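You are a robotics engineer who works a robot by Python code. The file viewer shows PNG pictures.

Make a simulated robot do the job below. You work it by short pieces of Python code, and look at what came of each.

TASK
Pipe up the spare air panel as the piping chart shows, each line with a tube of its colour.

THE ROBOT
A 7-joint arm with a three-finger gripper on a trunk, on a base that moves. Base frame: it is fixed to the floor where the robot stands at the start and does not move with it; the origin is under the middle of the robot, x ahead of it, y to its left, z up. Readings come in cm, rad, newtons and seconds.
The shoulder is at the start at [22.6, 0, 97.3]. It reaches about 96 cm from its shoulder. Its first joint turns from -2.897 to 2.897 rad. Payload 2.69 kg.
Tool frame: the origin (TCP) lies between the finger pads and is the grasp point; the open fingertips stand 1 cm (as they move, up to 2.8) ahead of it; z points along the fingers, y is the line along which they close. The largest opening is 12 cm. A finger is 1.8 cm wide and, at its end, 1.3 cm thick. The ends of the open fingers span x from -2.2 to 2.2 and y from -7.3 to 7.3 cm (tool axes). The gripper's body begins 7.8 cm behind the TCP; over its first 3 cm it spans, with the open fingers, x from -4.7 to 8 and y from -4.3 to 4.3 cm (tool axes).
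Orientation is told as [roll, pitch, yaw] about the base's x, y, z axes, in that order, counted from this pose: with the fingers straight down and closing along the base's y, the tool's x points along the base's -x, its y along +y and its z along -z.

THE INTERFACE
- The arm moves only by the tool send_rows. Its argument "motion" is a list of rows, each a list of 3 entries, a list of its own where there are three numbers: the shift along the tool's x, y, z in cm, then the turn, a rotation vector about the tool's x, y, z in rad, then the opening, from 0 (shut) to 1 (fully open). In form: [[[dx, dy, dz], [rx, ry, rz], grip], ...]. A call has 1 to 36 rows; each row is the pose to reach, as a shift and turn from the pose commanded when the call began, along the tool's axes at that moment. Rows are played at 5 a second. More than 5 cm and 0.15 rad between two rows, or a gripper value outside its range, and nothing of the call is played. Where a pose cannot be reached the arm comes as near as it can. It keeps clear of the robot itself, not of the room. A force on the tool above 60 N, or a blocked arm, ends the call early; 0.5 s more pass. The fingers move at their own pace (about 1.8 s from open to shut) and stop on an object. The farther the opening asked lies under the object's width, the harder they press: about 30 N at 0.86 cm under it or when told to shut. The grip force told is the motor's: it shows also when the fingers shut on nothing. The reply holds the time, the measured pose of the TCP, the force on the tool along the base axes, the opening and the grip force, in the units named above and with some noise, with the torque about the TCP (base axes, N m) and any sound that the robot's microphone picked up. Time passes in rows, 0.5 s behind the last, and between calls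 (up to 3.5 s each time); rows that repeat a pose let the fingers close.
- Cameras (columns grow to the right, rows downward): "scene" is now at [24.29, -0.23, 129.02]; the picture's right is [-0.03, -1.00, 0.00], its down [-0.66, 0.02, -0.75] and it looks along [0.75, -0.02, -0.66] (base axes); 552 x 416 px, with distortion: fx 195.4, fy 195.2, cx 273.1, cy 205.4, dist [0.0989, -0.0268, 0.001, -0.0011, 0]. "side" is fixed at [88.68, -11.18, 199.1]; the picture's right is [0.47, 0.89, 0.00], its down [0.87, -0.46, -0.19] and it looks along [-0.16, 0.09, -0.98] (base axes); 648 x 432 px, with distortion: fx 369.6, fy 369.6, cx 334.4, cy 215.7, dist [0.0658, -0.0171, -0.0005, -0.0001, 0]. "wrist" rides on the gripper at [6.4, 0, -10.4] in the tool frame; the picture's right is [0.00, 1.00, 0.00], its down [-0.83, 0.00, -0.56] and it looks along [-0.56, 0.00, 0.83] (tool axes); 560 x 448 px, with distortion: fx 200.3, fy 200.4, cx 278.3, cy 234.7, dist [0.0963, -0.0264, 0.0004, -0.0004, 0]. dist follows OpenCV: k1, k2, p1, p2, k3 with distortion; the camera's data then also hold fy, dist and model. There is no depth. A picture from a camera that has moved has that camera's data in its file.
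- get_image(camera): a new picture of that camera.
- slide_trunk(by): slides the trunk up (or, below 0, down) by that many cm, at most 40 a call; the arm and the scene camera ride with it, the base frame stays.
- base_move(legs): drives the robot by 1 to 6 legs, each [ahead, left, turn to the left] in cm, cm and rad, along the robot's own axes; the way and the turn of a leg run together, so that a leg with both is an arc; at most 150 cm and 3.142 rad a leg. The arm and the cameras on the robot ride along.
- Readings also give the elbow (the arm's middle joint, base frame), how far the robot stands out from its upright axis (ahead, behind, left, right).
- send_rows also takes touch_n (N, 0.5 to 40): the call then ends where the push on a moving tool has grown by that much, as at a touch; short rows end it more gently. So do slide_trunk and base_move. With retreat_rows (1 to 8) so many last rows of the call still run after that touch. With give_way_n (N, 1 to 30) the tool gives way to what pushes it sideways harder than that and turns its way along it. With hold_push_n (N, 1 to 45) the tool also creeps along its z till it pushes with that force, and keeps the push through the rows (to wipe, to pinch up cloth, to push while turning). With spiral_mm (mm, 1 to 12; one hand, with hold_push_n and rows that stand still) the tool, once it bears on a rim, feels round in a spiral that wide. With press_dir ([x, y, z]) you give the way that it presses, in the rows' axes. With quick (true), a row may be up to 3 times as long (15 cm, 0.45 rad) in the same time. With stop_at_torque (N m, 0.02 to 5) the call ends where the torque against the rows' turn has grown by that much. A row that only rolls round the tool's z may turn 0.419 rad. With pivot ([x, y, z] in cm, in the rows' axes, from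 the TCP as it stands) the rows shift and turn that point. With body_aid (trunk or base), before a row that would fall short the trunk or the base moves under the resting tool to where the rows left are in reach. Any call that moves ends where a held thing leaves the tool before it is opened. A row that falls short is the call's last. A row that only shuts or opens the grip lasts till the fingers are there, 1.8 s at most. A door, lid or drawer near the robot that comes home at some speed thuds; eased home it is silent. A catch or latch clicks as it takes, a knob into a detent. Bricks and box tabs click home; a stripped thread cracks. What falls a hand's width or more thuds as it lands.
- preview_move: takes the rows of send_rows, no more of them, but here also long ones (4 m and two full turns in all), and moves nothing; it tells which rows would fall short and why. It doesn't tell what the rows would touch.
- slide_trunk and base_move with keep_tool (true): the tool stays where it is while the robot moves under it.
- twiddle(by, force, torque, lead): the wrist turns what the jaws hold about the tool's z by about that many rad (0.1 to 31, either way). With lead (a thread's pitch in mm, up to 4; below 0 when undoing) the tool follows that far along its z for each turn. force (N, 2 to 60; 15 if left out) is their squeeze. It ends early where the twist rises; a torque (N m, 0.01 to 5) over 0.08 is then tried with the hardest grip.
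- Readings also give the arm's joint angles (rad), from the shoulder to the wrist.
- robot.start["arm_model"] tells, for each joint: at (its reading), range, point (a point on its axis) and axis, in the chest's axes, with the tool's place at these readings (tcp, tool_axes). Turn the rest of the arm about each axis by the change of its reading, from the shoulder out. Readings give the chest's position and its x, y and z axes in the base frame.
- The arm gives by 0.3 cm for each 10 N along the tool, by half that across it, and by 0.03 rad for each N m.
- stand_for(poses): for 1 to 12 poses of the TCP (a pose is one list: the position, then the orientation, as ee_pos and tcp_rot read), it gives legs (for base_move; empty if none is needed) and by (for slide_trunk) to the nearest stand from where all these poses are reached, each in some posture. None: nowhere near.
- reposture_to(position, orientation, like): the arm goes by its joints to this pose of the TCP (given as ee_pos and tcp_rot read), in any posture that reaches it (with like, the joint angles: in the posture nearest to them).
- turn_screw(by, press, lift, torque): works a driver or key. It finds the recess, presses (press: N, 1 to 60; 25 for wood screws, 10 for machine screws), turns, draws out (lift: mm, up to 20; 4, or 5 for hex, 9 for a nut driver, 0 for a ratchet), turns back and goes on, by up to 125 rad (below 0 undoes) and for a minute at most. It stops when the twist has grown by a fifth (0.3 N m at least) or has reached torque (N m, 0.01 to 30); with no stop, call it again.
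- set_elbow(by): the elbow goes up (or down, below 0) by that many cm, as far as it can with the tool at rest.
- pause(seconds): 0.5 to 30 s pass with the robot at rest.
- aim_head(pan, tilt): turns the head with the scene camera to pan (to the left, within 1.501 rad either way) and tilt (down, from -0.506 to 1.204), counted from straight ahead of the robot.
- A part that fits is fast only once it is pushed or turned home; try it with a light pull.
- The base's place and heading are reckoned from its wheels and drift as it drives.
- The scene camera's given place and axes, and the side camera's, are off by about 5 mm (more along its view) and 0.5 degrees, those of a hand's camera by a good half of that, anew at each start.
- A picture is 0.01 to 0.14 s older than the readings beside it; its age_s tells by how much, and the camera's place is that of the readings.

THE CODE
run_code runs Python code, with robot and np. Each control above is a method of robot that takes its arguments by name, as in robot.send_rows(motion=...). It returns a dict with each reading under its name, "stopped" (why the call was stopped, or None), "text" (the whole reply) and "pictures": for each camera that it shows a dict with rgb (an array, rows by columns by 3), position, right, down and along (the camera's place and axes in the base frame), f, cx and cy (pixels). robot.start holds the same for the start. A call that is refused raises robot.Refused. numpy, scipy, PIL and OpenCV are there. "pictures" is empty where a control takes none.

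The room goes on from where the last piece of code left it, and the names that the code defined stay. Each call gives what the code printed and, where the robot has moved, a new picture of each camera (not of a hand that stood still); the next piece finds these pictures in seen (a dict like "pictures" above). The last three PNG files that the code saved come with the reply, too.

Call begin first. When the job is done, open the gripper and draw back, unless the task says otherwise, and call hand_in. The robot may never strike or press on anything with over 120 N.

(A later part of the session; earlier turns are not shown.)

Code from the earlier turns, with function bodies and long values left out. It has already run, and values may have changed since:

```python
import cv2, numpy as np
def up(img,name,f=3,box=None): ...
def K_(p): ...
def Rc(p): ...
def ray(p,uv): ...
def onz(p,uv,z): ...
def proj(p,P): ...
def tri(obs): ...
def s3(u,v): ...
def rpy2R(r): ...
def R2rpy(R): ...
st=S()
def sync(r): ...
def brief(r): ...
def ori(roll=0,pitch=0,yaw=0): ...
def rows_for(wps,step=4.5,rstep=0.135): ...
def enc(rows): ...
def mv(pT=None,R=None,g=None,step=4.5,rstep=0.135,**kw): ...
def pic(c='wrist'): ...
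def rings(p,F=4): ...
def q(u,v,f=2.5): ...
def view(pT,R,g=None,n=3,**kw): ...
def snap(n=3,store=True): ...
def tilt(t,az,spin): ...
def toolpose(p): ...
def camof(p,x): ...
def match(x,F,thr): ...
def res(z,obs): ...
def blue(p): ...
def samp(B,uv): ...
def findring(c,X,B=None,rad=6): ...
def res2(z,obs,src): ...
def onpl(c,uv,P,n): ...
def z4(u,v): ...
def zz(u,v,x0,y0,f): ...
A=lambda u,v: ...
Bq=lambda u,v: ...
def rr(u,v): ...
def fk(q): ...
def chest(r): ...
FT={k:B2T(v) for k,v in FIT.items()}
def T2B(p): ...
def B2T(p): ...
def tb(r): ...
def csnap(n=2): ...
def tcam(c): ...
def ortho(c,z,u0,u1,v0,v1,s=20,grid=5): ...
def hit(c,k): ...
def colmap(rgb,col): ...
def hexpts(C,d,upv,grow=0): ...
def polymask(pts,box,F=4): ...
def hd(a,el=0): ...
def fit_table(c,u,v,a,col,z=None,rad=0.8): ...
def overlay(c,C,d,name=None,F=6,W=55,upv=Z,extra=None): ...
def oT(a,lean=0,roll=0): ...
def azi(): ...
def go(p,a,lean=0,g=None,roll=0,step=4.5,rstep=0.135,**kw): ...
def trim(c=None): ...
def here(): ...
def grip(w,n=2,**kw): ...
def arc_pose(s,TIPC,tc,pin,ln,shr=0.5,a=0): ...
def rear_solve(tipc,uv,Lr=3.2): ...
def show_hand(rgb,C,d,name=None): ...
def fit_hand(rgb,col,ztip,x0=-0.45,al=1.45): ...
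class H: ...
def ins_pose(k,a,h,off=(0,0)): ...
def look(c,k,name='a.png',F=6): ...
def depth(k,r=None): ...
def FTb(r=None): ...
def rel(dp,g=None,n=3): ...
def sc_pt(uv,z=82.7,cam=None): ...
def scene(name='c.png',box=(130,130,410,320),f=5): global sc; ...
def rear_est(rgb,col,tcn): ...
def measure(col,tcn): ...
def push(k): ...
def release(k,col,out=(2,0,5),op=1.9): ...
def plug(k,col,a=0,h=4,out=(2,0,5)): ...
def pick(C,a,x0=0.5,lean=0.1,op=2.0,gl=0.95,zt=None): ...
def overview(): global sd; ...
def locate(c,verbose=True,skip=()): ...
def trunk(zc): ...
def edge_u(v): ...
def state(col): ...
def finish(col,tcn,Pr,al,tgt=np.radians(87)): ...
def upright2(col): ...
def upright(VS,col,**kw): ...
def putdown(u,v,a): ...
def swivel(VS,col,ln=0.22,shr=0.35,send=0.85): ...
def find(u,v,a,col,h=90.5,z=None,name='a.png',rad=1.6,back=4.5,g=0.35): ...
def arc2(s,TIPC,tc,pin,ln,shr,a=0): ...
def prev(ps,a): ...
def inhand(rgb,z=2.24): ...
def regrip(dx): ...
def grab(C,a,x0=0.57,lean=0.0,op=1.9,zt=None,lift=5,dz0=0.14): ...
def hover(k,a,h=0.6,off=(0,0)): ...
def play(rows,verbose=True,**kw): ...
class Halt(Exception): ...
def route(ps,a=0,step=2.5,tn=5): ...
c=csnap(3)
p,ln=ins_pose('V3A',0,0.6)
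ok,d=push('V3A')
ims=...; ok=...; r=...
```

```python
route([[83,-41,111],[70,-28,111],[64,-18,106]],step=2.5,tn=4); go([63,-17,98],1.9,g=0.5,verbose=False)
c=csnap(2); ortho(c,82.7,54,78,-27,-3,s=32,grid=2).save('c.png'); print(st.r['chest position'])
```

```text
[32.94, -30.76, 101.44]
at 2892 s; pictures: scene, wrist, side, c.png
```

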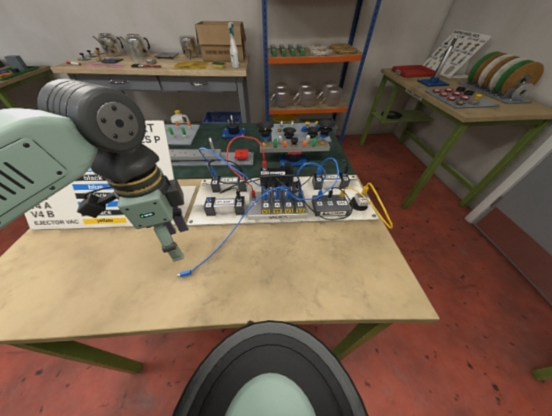

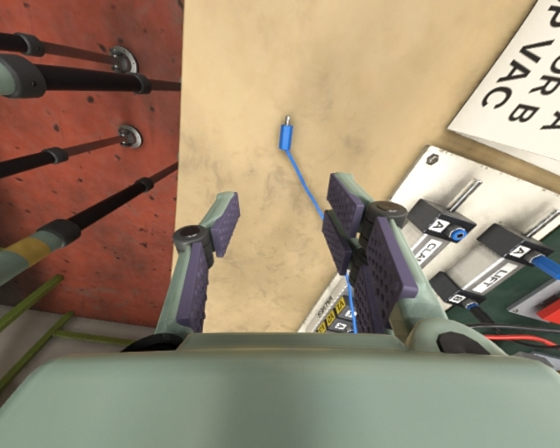

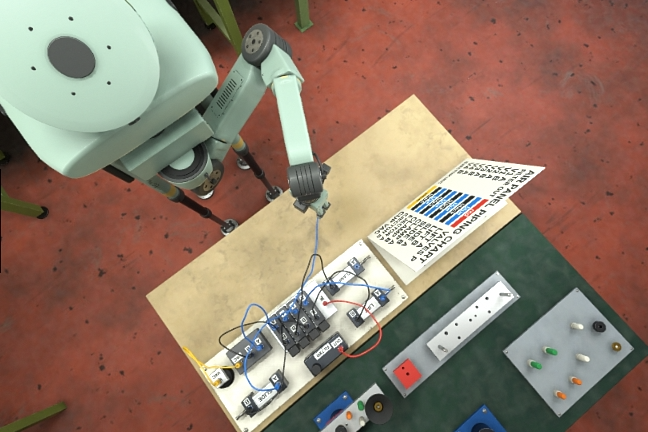

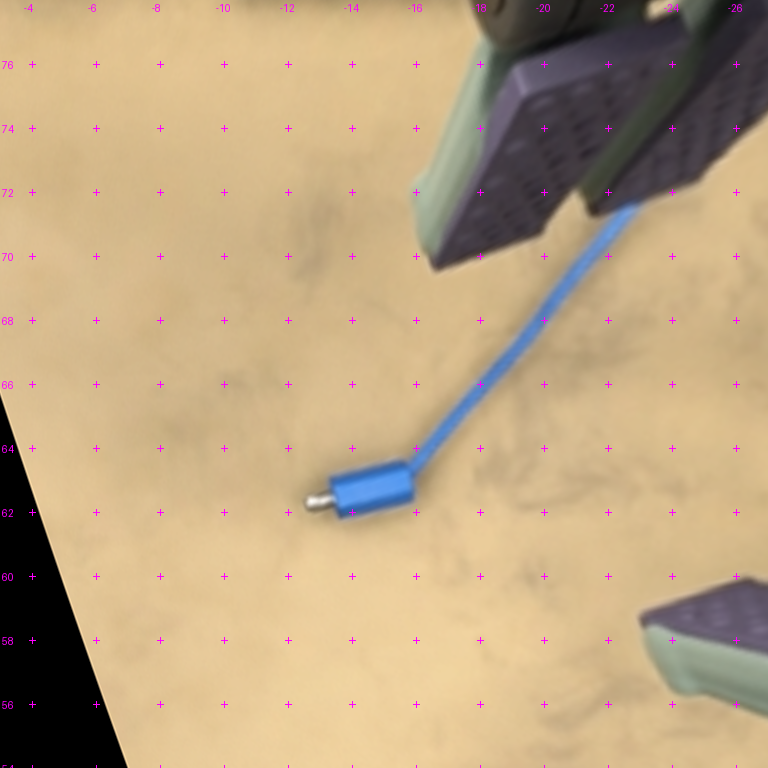

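```python
C,a=find(62.7,-14.6,1.85,'blue',rad=0.8,back=2.5,g=0.3)
ok=grab(C,a+0.27,x0=0.58,op=2.4); print(ok)
if ok:
    x,y=inhand(H.ref0,H.C0[2]); H.C0[0]=0.5*(H.C0[0]+x+0.04)
    route([[64.5,-17,90]],a=1.3,step=2,tn=4); route([[66,-17.5,90]],a=0.6,step=2,tn=4); route([[69,-18.5,90]],a=0,step=2,tn=4); route([[73.5,-19.0,89.5]],a=0,step=1.5,tn=4)
    scene('c.png',(170,130,390,300),5); up(pic()['rgb'],'a.png',8,(230,140,340,270))
```

```text
sleeve [ 62.7  -14.71   1.81] score 0.77 q [-1.859, 1.857, 1.288, 2.32, 1.164, 1.58, -2.353]
table touch 0.11
in hand [ 0.76 -0.01  2.17] open 1.46 gf 29.3
open 1.46 by picture [  0.72 161.68]
True
at 2915 s; pictures: scene, wrist, side, b.png, c.png, a.png
```

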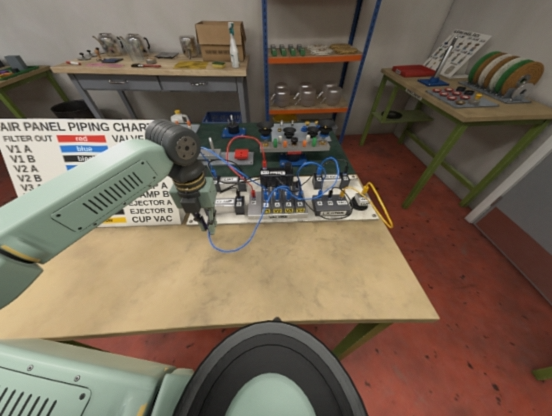

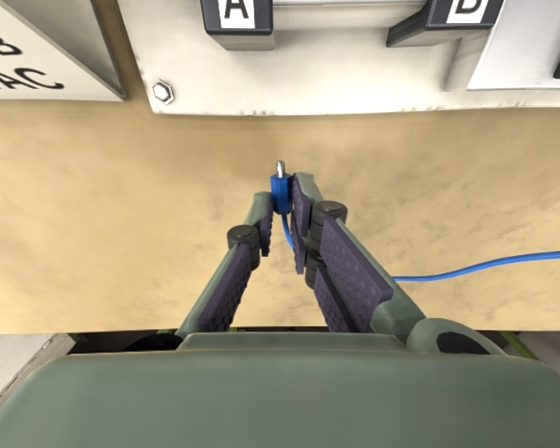

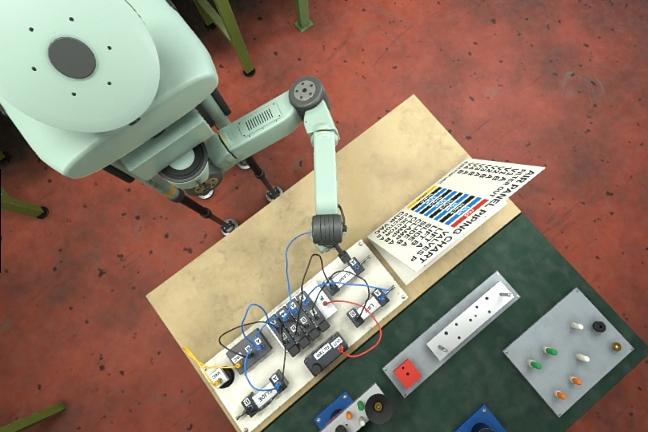

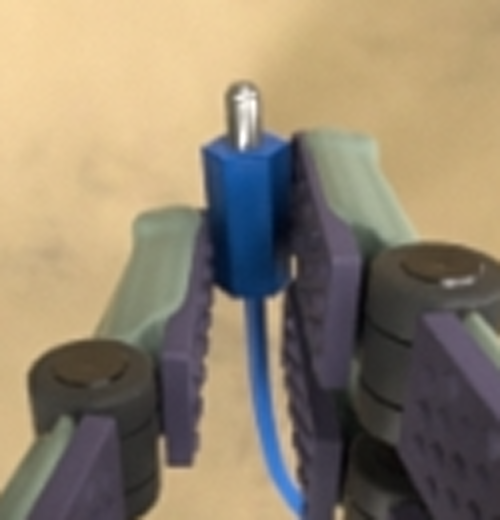

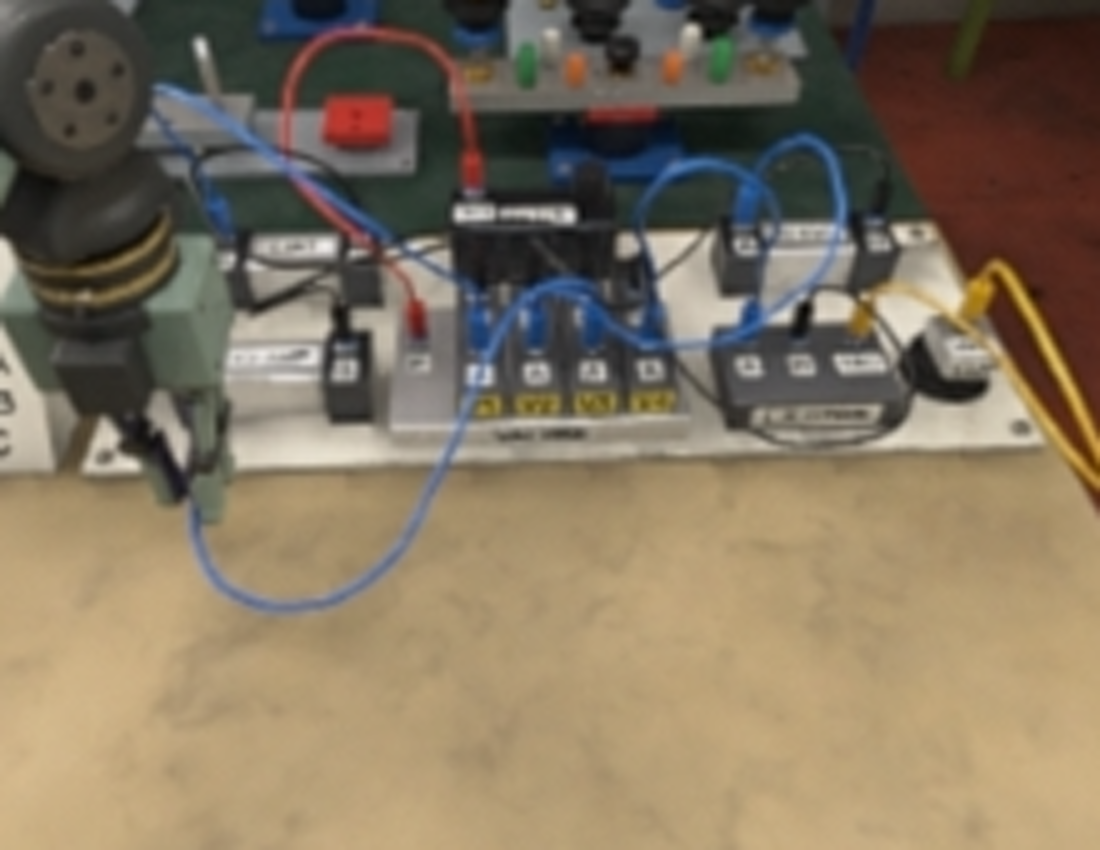

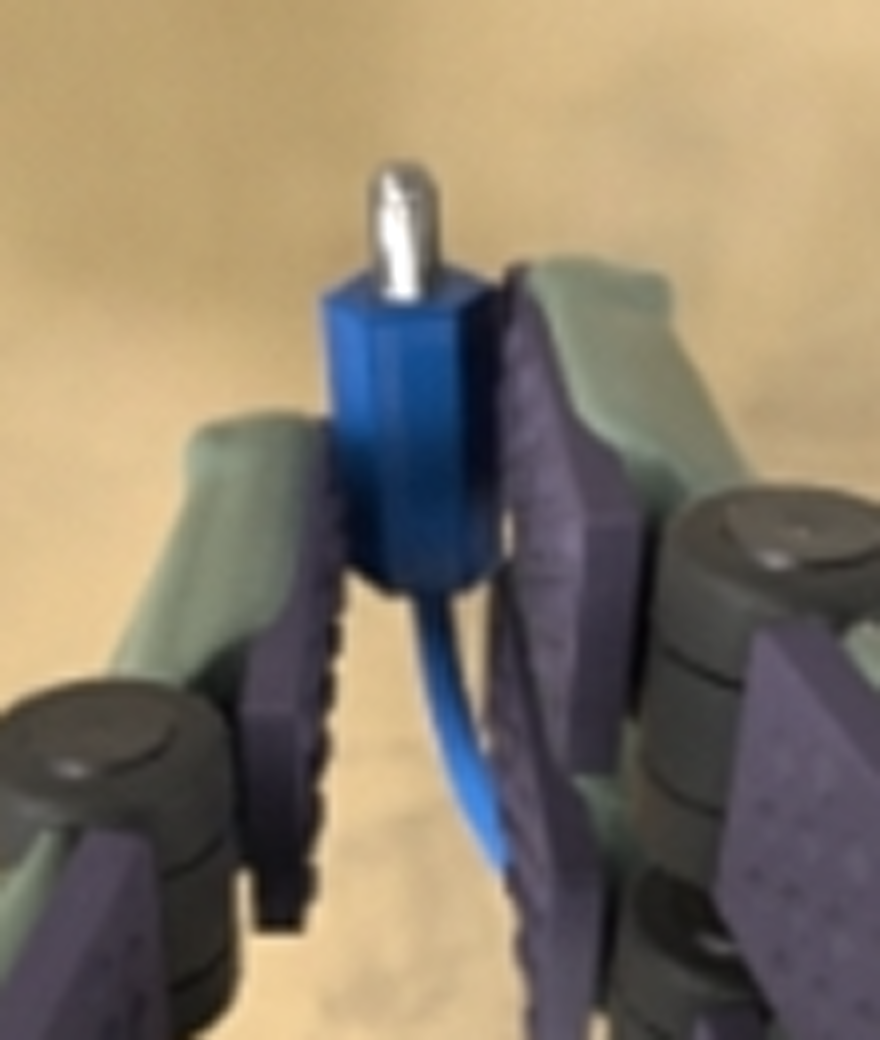

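```python
route([[74.2,-19.0,88]],step=1,tn=4); regrip(-0.17)
```

```text
down 84.85
in hand [0.79 0.   2.3 ] 159.86754740757445 1.46
at 2928 s; pictures: scene, wrist, side, b.png
```

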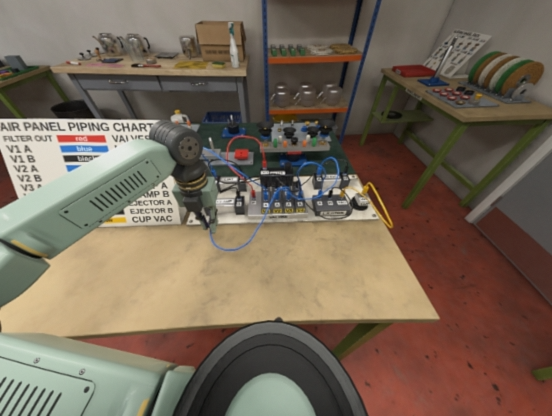

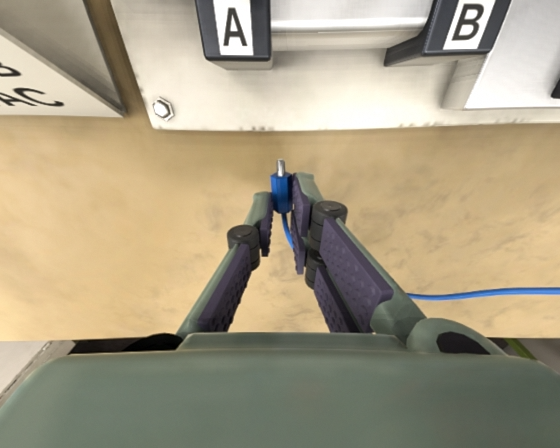

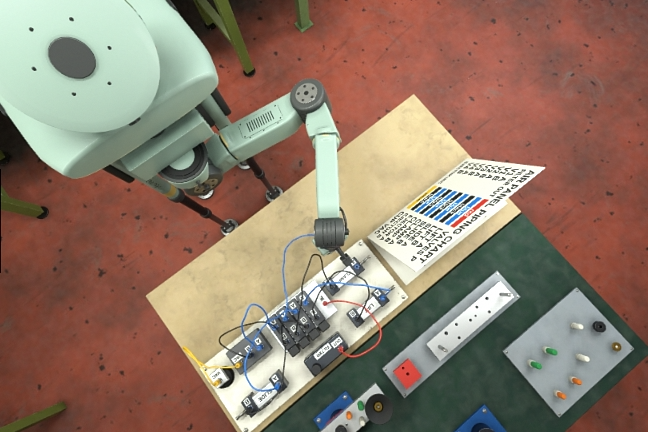

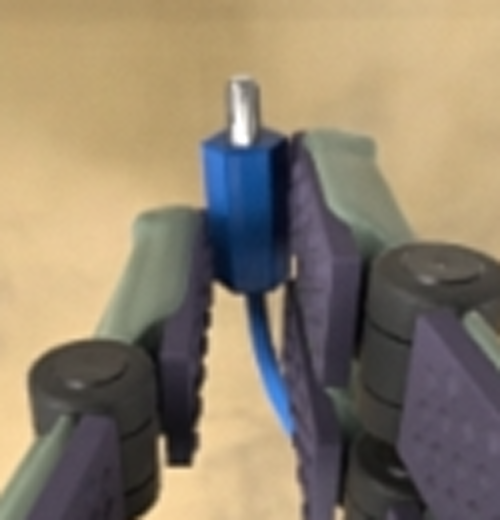

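```python
regrip(-0.36)
```

```text
down 84.88
in hand [0.81 0.   2.22] 159.7727600713002 1.41
at 2941 s; pictures: scene, wrist, side, b.png
```

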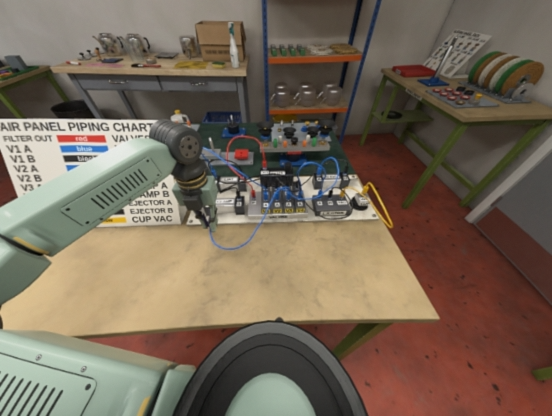

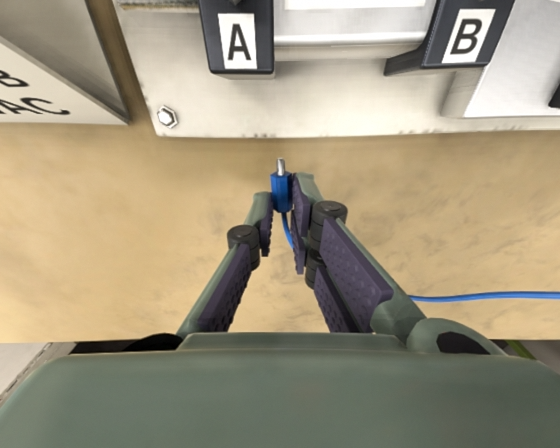

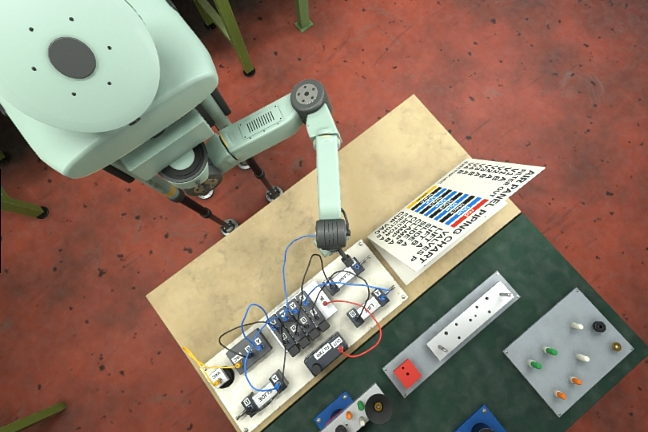

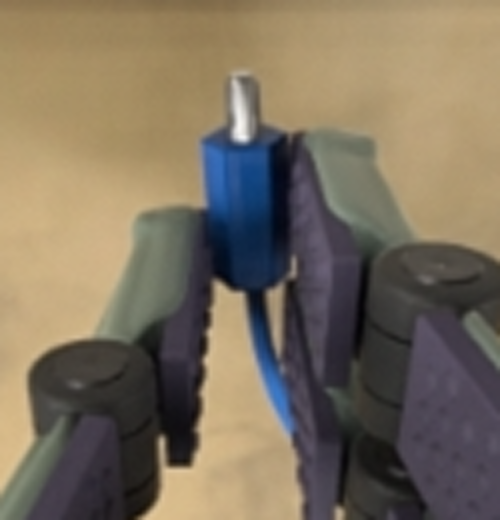

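```python
route([[71,-16.5,89.5]],a=0.4,step=1.5,tn=4)
route([[71,-16.5,86.5]],a=0.4,step=1,tn=4); r=mv(here()+[0,0,-2.0],step=0.2,touch_n=2.5,verbose=False); print(here())
grip(2.6,3,verbose=False); mv(here()+[0,0,4],step=0.8,touch_n=3,verbose=False)
C,a=find(71.8,-16.2,0.4,'blue',rad=1.6,back=2.5,g=0.3)
```

```text
[ 70.95201128 -16.47287267  84.73      ]
sleeve [ 71.56 -15.5    0.96] score 0.8 q [-1.646, 1.772, 1.307, 2.166, 1.253, 1.669, -0.963]
at 2953 s; pictures: scene, wrist, side, a.png
```

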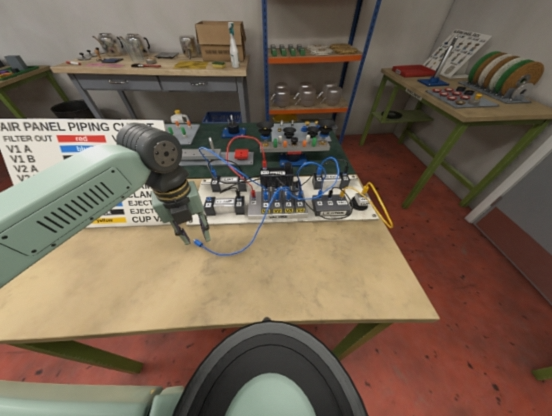

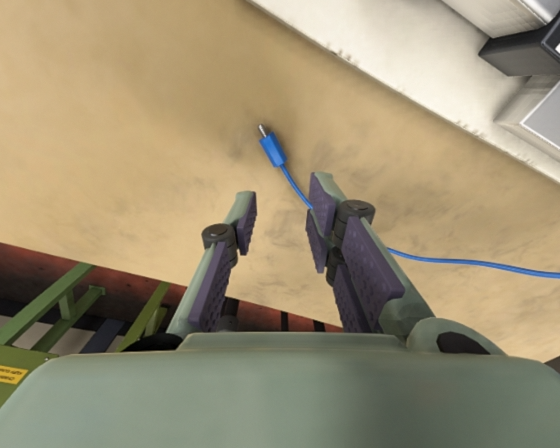

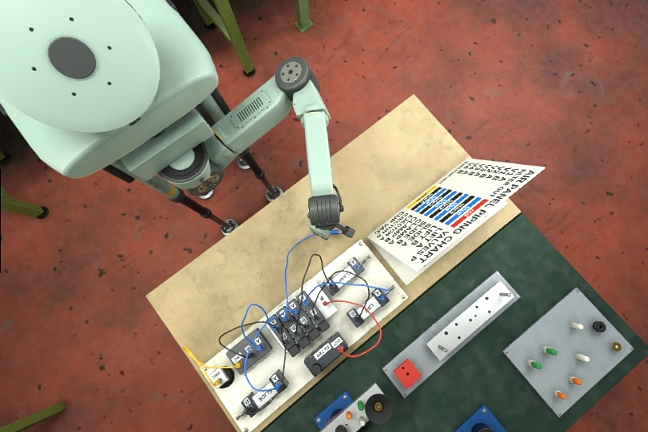

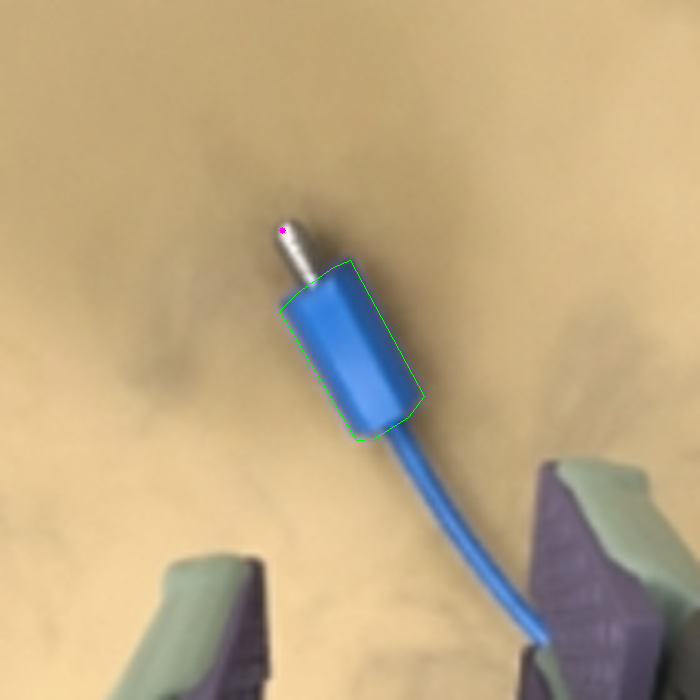

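```python
C,a=find(71.56,-15.5,0.93,'blue',rad=0.4,back=2.5,g=0.3)
ok=grab(C,a,x0=0.52,lift=4); print(ok)
if ok:
    x,y=inhand(H.ref0,H.C0[2]); H.C0[0]=0.5*(H.C0[0]+x+0.04)
    route([[70,-18,89.5]],a=0.4,step=2,tn=4); route([[73.5,-19.0,89.5]],a=0,step=1.5,tn=4)
    if 0.42<H.C0[0]<0.68 and st.r['opening']<1.44:
        ok=upright(-19.0,'blue'); print(ok)
    scene('c.png',(170,130,390,300),5)
```

```text
sleeve [ 71.56 -15.63   0.92] score 0.79 q [-1.648, 1.847, 1.346, 2.164, 1.216, 1.595, -1.477]
table touch -0.03
in hand [0.72 0.06 2.25] open 1.38 gf 29.6
open 1.38 by picture [  0.63 162.77]
True
at 2971 s; pictures: scene, wrist, side, a.png, b.png, c.png
```

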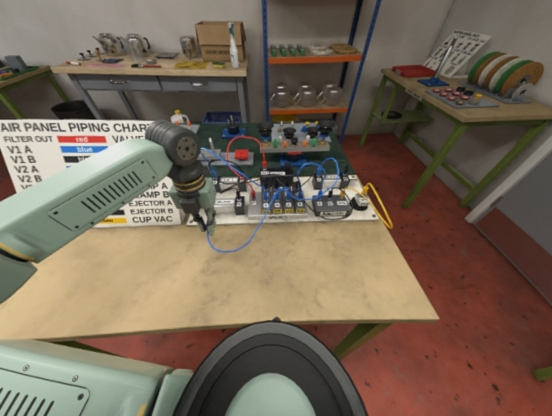

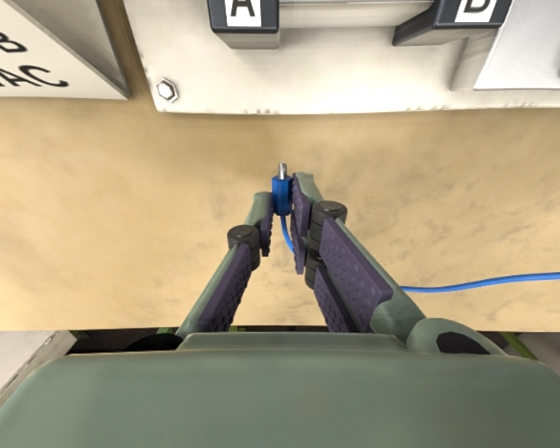

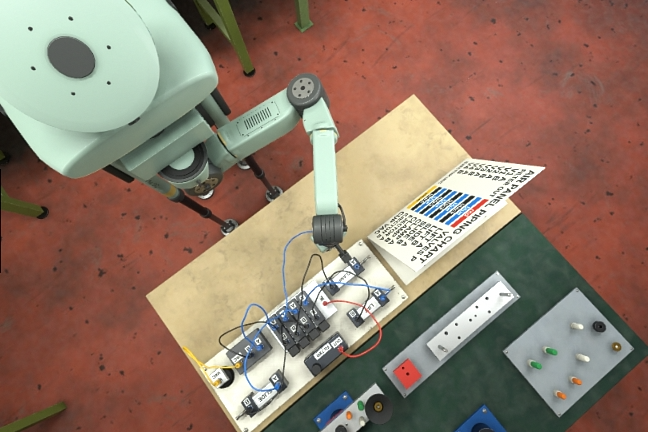

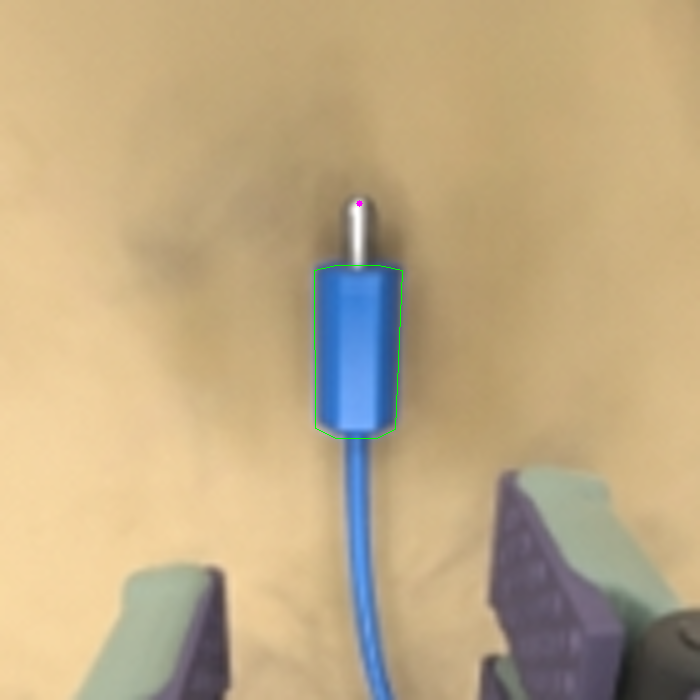

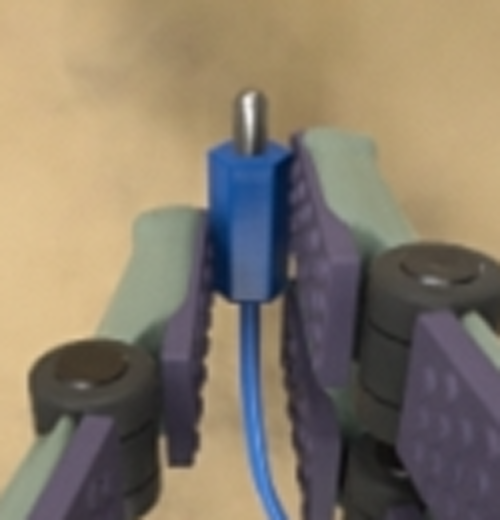

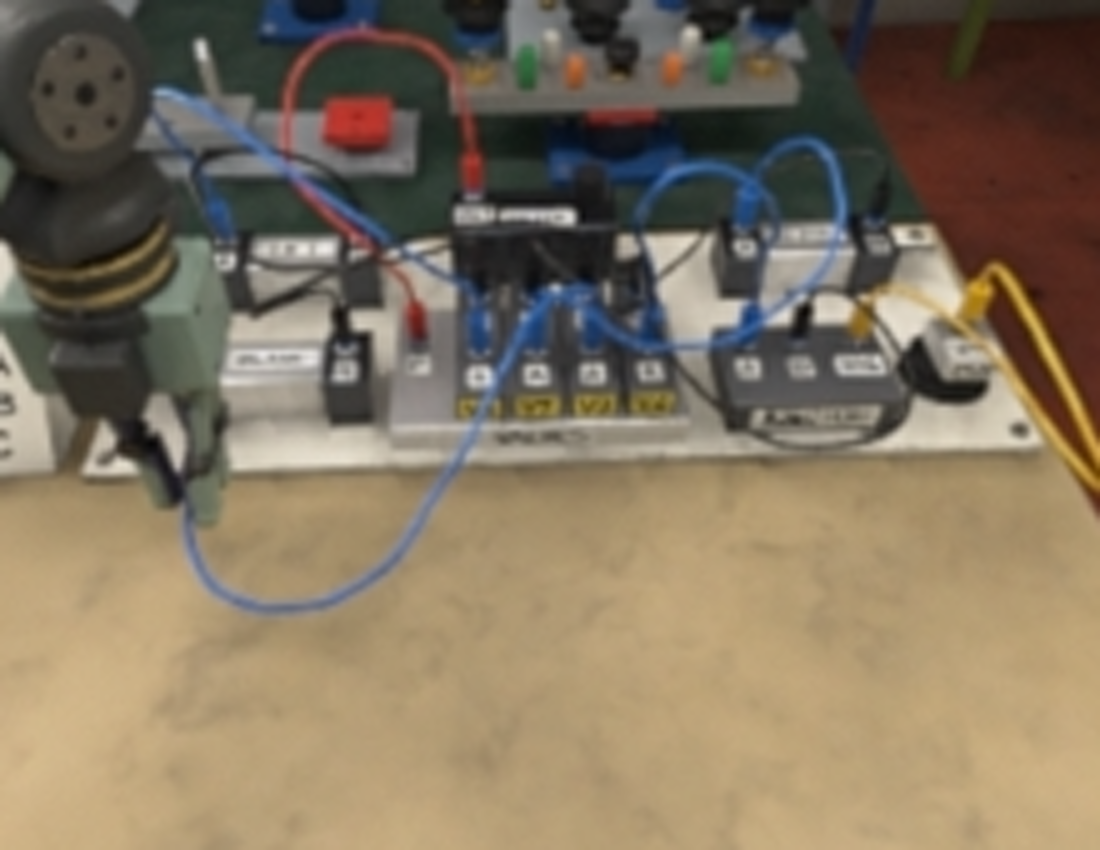

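```python
H.C0[0]=0.67
ok=upright(-19.0,'blue'); print(ok)
if ok:
    route([[76,-17.5,95.5]],step=1.5,tn=4)
    p,ln=ins_pose('CA',0,2.2); r=go(p,0,ln,step=0.8,rstep=0.08,touch_n=4); print(robot.pause(seconds=1)['mean force'])
    c=csnap(2); up(c['rgb'],'c.png',4,(160,70,400,290))
```

```text
floor 0.08 wall -0.13 gf 10.3 tip height 0.52  F [-2.1  0.7 -0.2] 1.36 F [-3.2  1.4  1.5] 1.25 F [-2.6  0.6 -0.7] 1.25
tip [ 0.38 -0.02  4.3 ] rear [ 0.95 -0.    1.15] al 100 g 5.0 F [-1.4  0.2  4.3] 1.25
!!! odd pose
False
at 2989 s; pictures: scene, wrist, side, b.png
```

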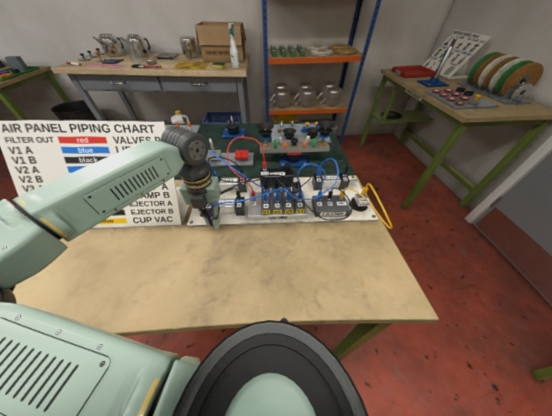

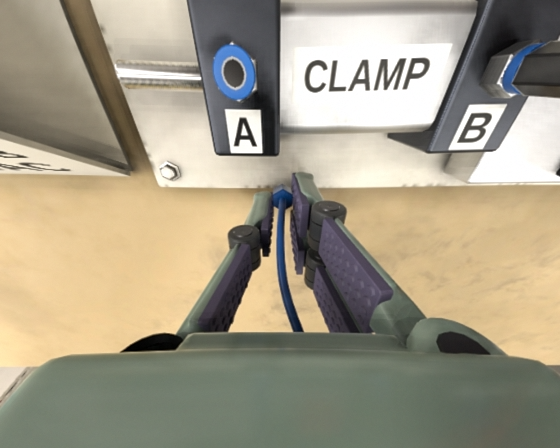

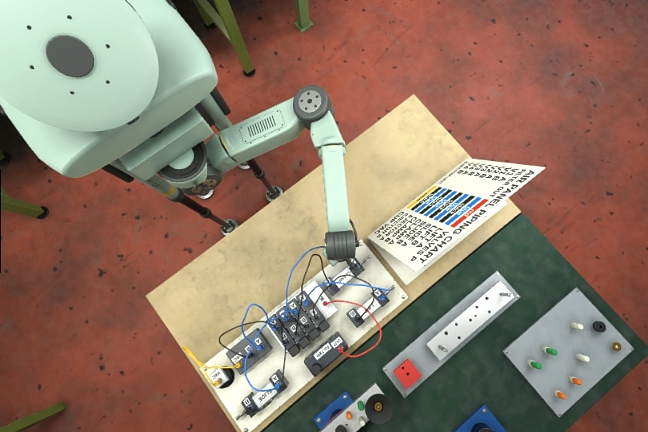

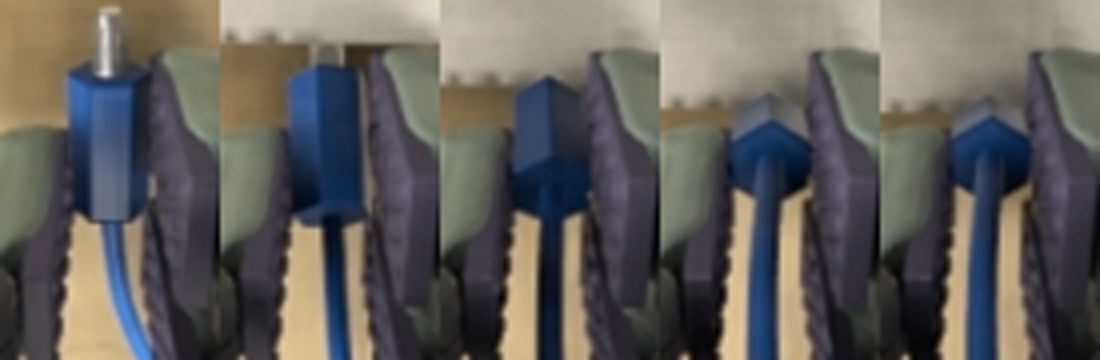

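```python
col='blue'
tcn,Pr,al=state(col)
tcn=finish(col,tcn,Pr,al); measure(col,tcn)
xi=H.tip[0]-0.22*np.cos(H.al); good=abs(xi-tcn[0]+0.14)<0.17
H.tip[2]=0.5*(H.tip[2]+tcn[2]+0.22)
H.al=0.5*(H.al+H.alw); H.tip[0]=0.5*(xi+tcn[0])+0.22*np.cos(H.al); print('tip',np.round(H.tip,2),'al',round(np.degrees(H.al),1),'agree',good)
if good:
    route([[76,-17.5,95.5]],step=1.5,tn=4)
    p,ln=ins_pose('CA',0,2.2); r=go(p,0,ln,step=0.8,rstep=0.08,touch_n=4); print(robot.pause(seconds=1)['mean force'])
    c=csnap(2); up(c['rgb'],'c.png',4,(160,70,400,290))
```

```text
tip [ 0.38 -0.02  4.3 ] rear [ 0.95 -0.    1.15] al 100 g 5.0 F [-1.4  0.2  4.3] 1.25
tip [ 0.58 -0.02  4.24] rear [ 0.7  -0.    1.04] al 92 g 5.4 F [-2.3  0.4  6.9] 1.25
ztip 4.31 x 0.52 wall x 0.58 al 94.8 [2.4 5.3] open 1.25
tip [0.53 0.   4.38] al 93.5 agree True
t 3008.5 pos [ 83.63 -17.07  94.89] rpy [ 3.000e-03  6.600e-02 -3.139e+00] F [ 0.   0.  -0.6] op 1.25 gf 29.8 elb [ 49.  -4. 112.] 
[-0.1, -0.14, 0.0]
at 3010 s; pictures: scene, wrist, side, b.png, a.png, c.png
```

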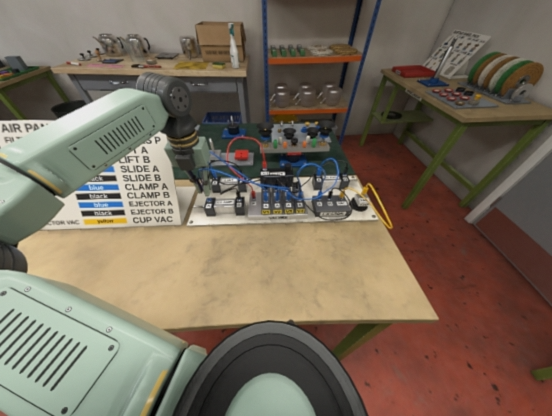

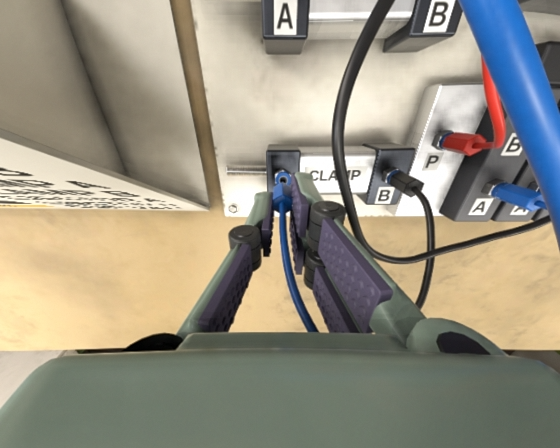

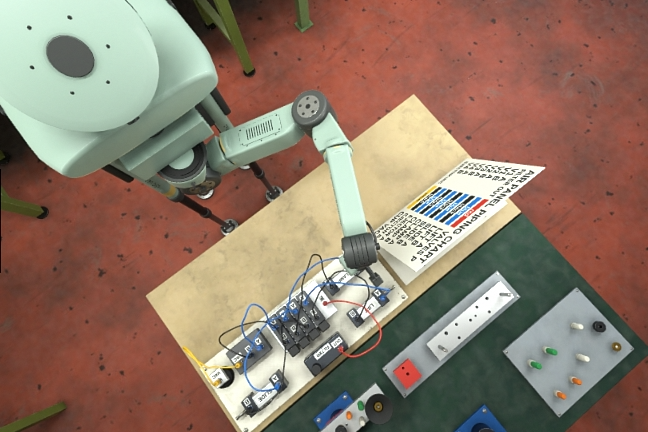

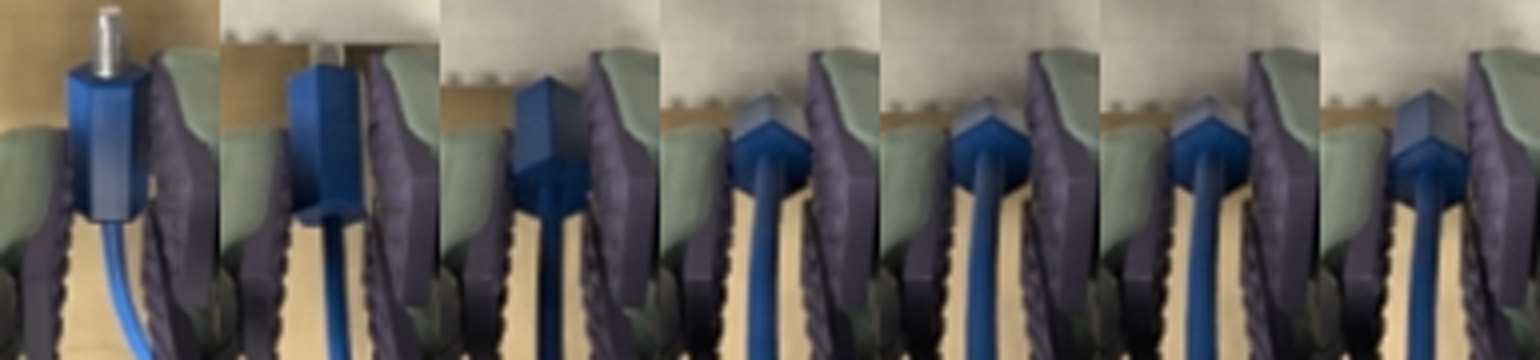

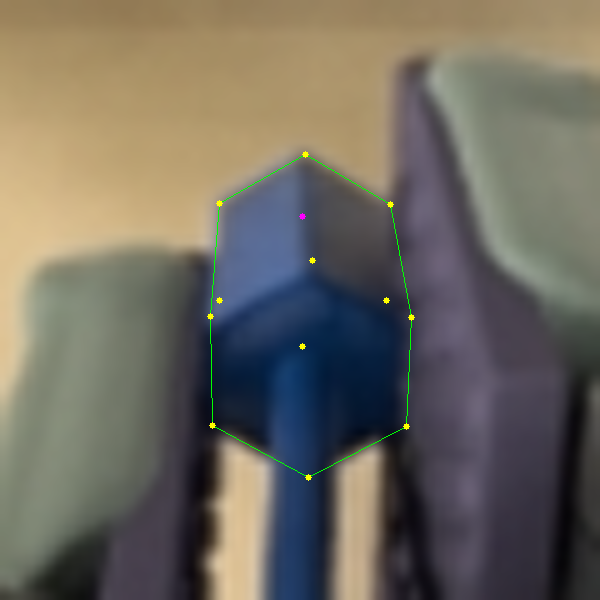

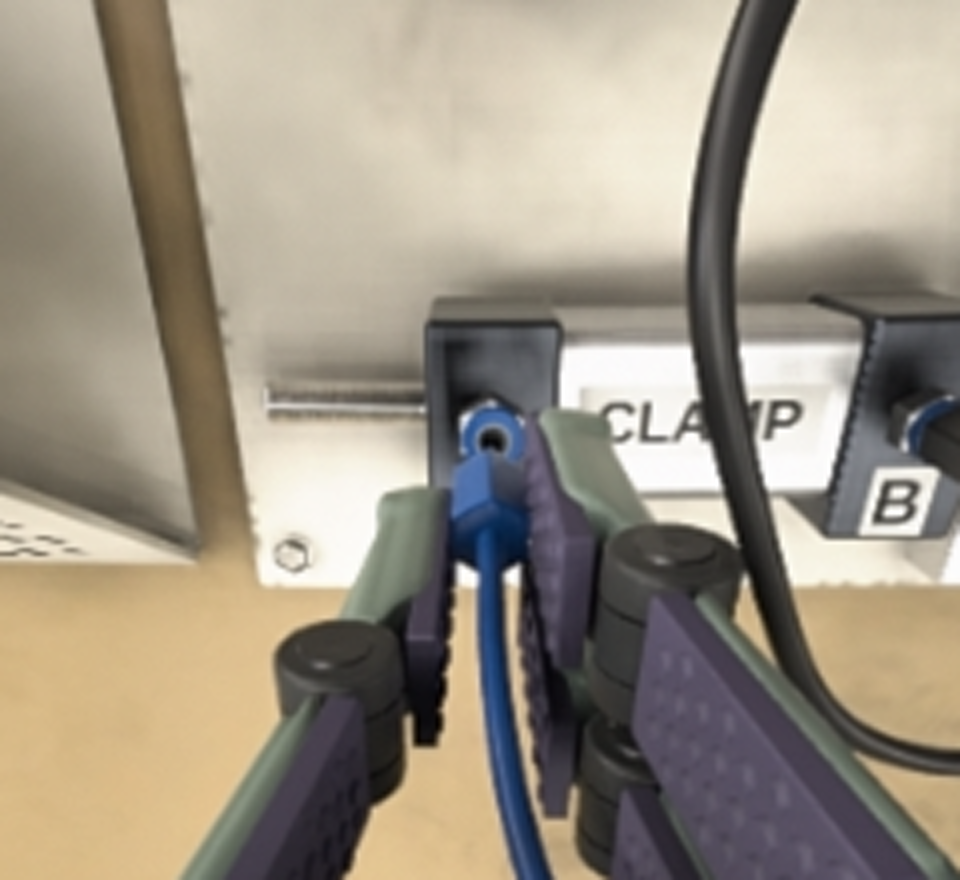

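```python
c=locate(csnap(3)); trim(c); p,ln=ins_pose('CA',0,0.6); r=go(p,0,ln,step=0.3,touch_n=4); robot.pause(seconds=0.6)
c=csnap(3); trim(c); print(np.round(c['t']+c['R']@H.tip-FT['CA'],2)); go(p,0,ln,step=0.6,verbose=False); look(c,'CA')
ok,d=push('CA')
if ok and d[2]<-0.7:
    ok=release('CA','blue',out=(0,0,1.0)); print(ok)
    ims=[]
    for dp in([-0.5,0,2],[-1,0,2],[-1,0,2.5],[-1,0,3]):
        r=mv(here()+dp,step=0.6,touch_n=2.5,verbose=False); F=robot.pause(seconds=0.5)['mean force']; print(np.round(here(),1),r['stopped'],F); ims.append(pic()['rgb'][0:340,120:560])
        if r['stopped'] or np.linalg.norm(F)>1.5: break
    while len(ims)<4: ims.append(0*ims[0])
    up(np.vstack([np.hstack(ims[:2]),np.hstack(ims[2:4])]),'b.png',1.5); scene('c.png',(170,110,390,280),5)
```

```text
rings ['CA'] corr [-0.03 -0.01  0.  ] res 0.0
t 3013.6 pos [ 83.61 -17.13  93.46] rpy [ 0.004  0.058 -3.138] F [-0.2 -1.3  0.2] op 1.25 gf 30.2 elb [ 49.  -4. 112.] 
[-0.02  0.03  0.68]
first touch [-0.06 -0.07 -0.19] [-0.9 -0.7 -0.6] True
   [-1.6 -1.9  2. ] [-0.05 -0.06 -0.22]  
   [-0.7 -0.3  3.5] [-0.08 -0.11 -0.17]  
   [-0.6 -0.3  5.4] [-0.13 -0.15 -0.31]  
   [ 0.1 -0.2  7.3] [-0.03 -0.03 -0.5 ]  
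   [0.2 0.2 9.5] [-0.03 -0.03 -0.54]  
   [-0.3  0.1 11.2] [-0.13 -0.01 -0.53]  
   [-0.1  0.2  8.9] [-0.1  -0.17 -0.81] ['heard: snap'] 
   [-0.2 -0.   8.8] [-0.01 -0.03 -1.01]  
   [-1.  -0.9 13.3] [-0.01 -0.05 -1.02]  
   [-2.6 -0.8 17.5] [-0.01 -0.05 -1.02]  
pull [ 0.1 -1.3 -5.4] [-0.01 -0.05 -1.01] []
t 3033.4 pos [ 83.47 -17.32  95.34] rpy [-0.004  0.064 -3.141] F [ 0.9 -0.6  0.7] op 1.9 gf 0.1 elb [ 49.  -4. 113.] 
True
[ 83.1 -17.2  97.3] None [-0.04, -0.04, -0.27]
[ 82.1 -17.2  99.3] None [0.8, -0.23, -1.76]
at 3037 s; pictures: scene, wrist, side, a.png, b.png, c.png
```

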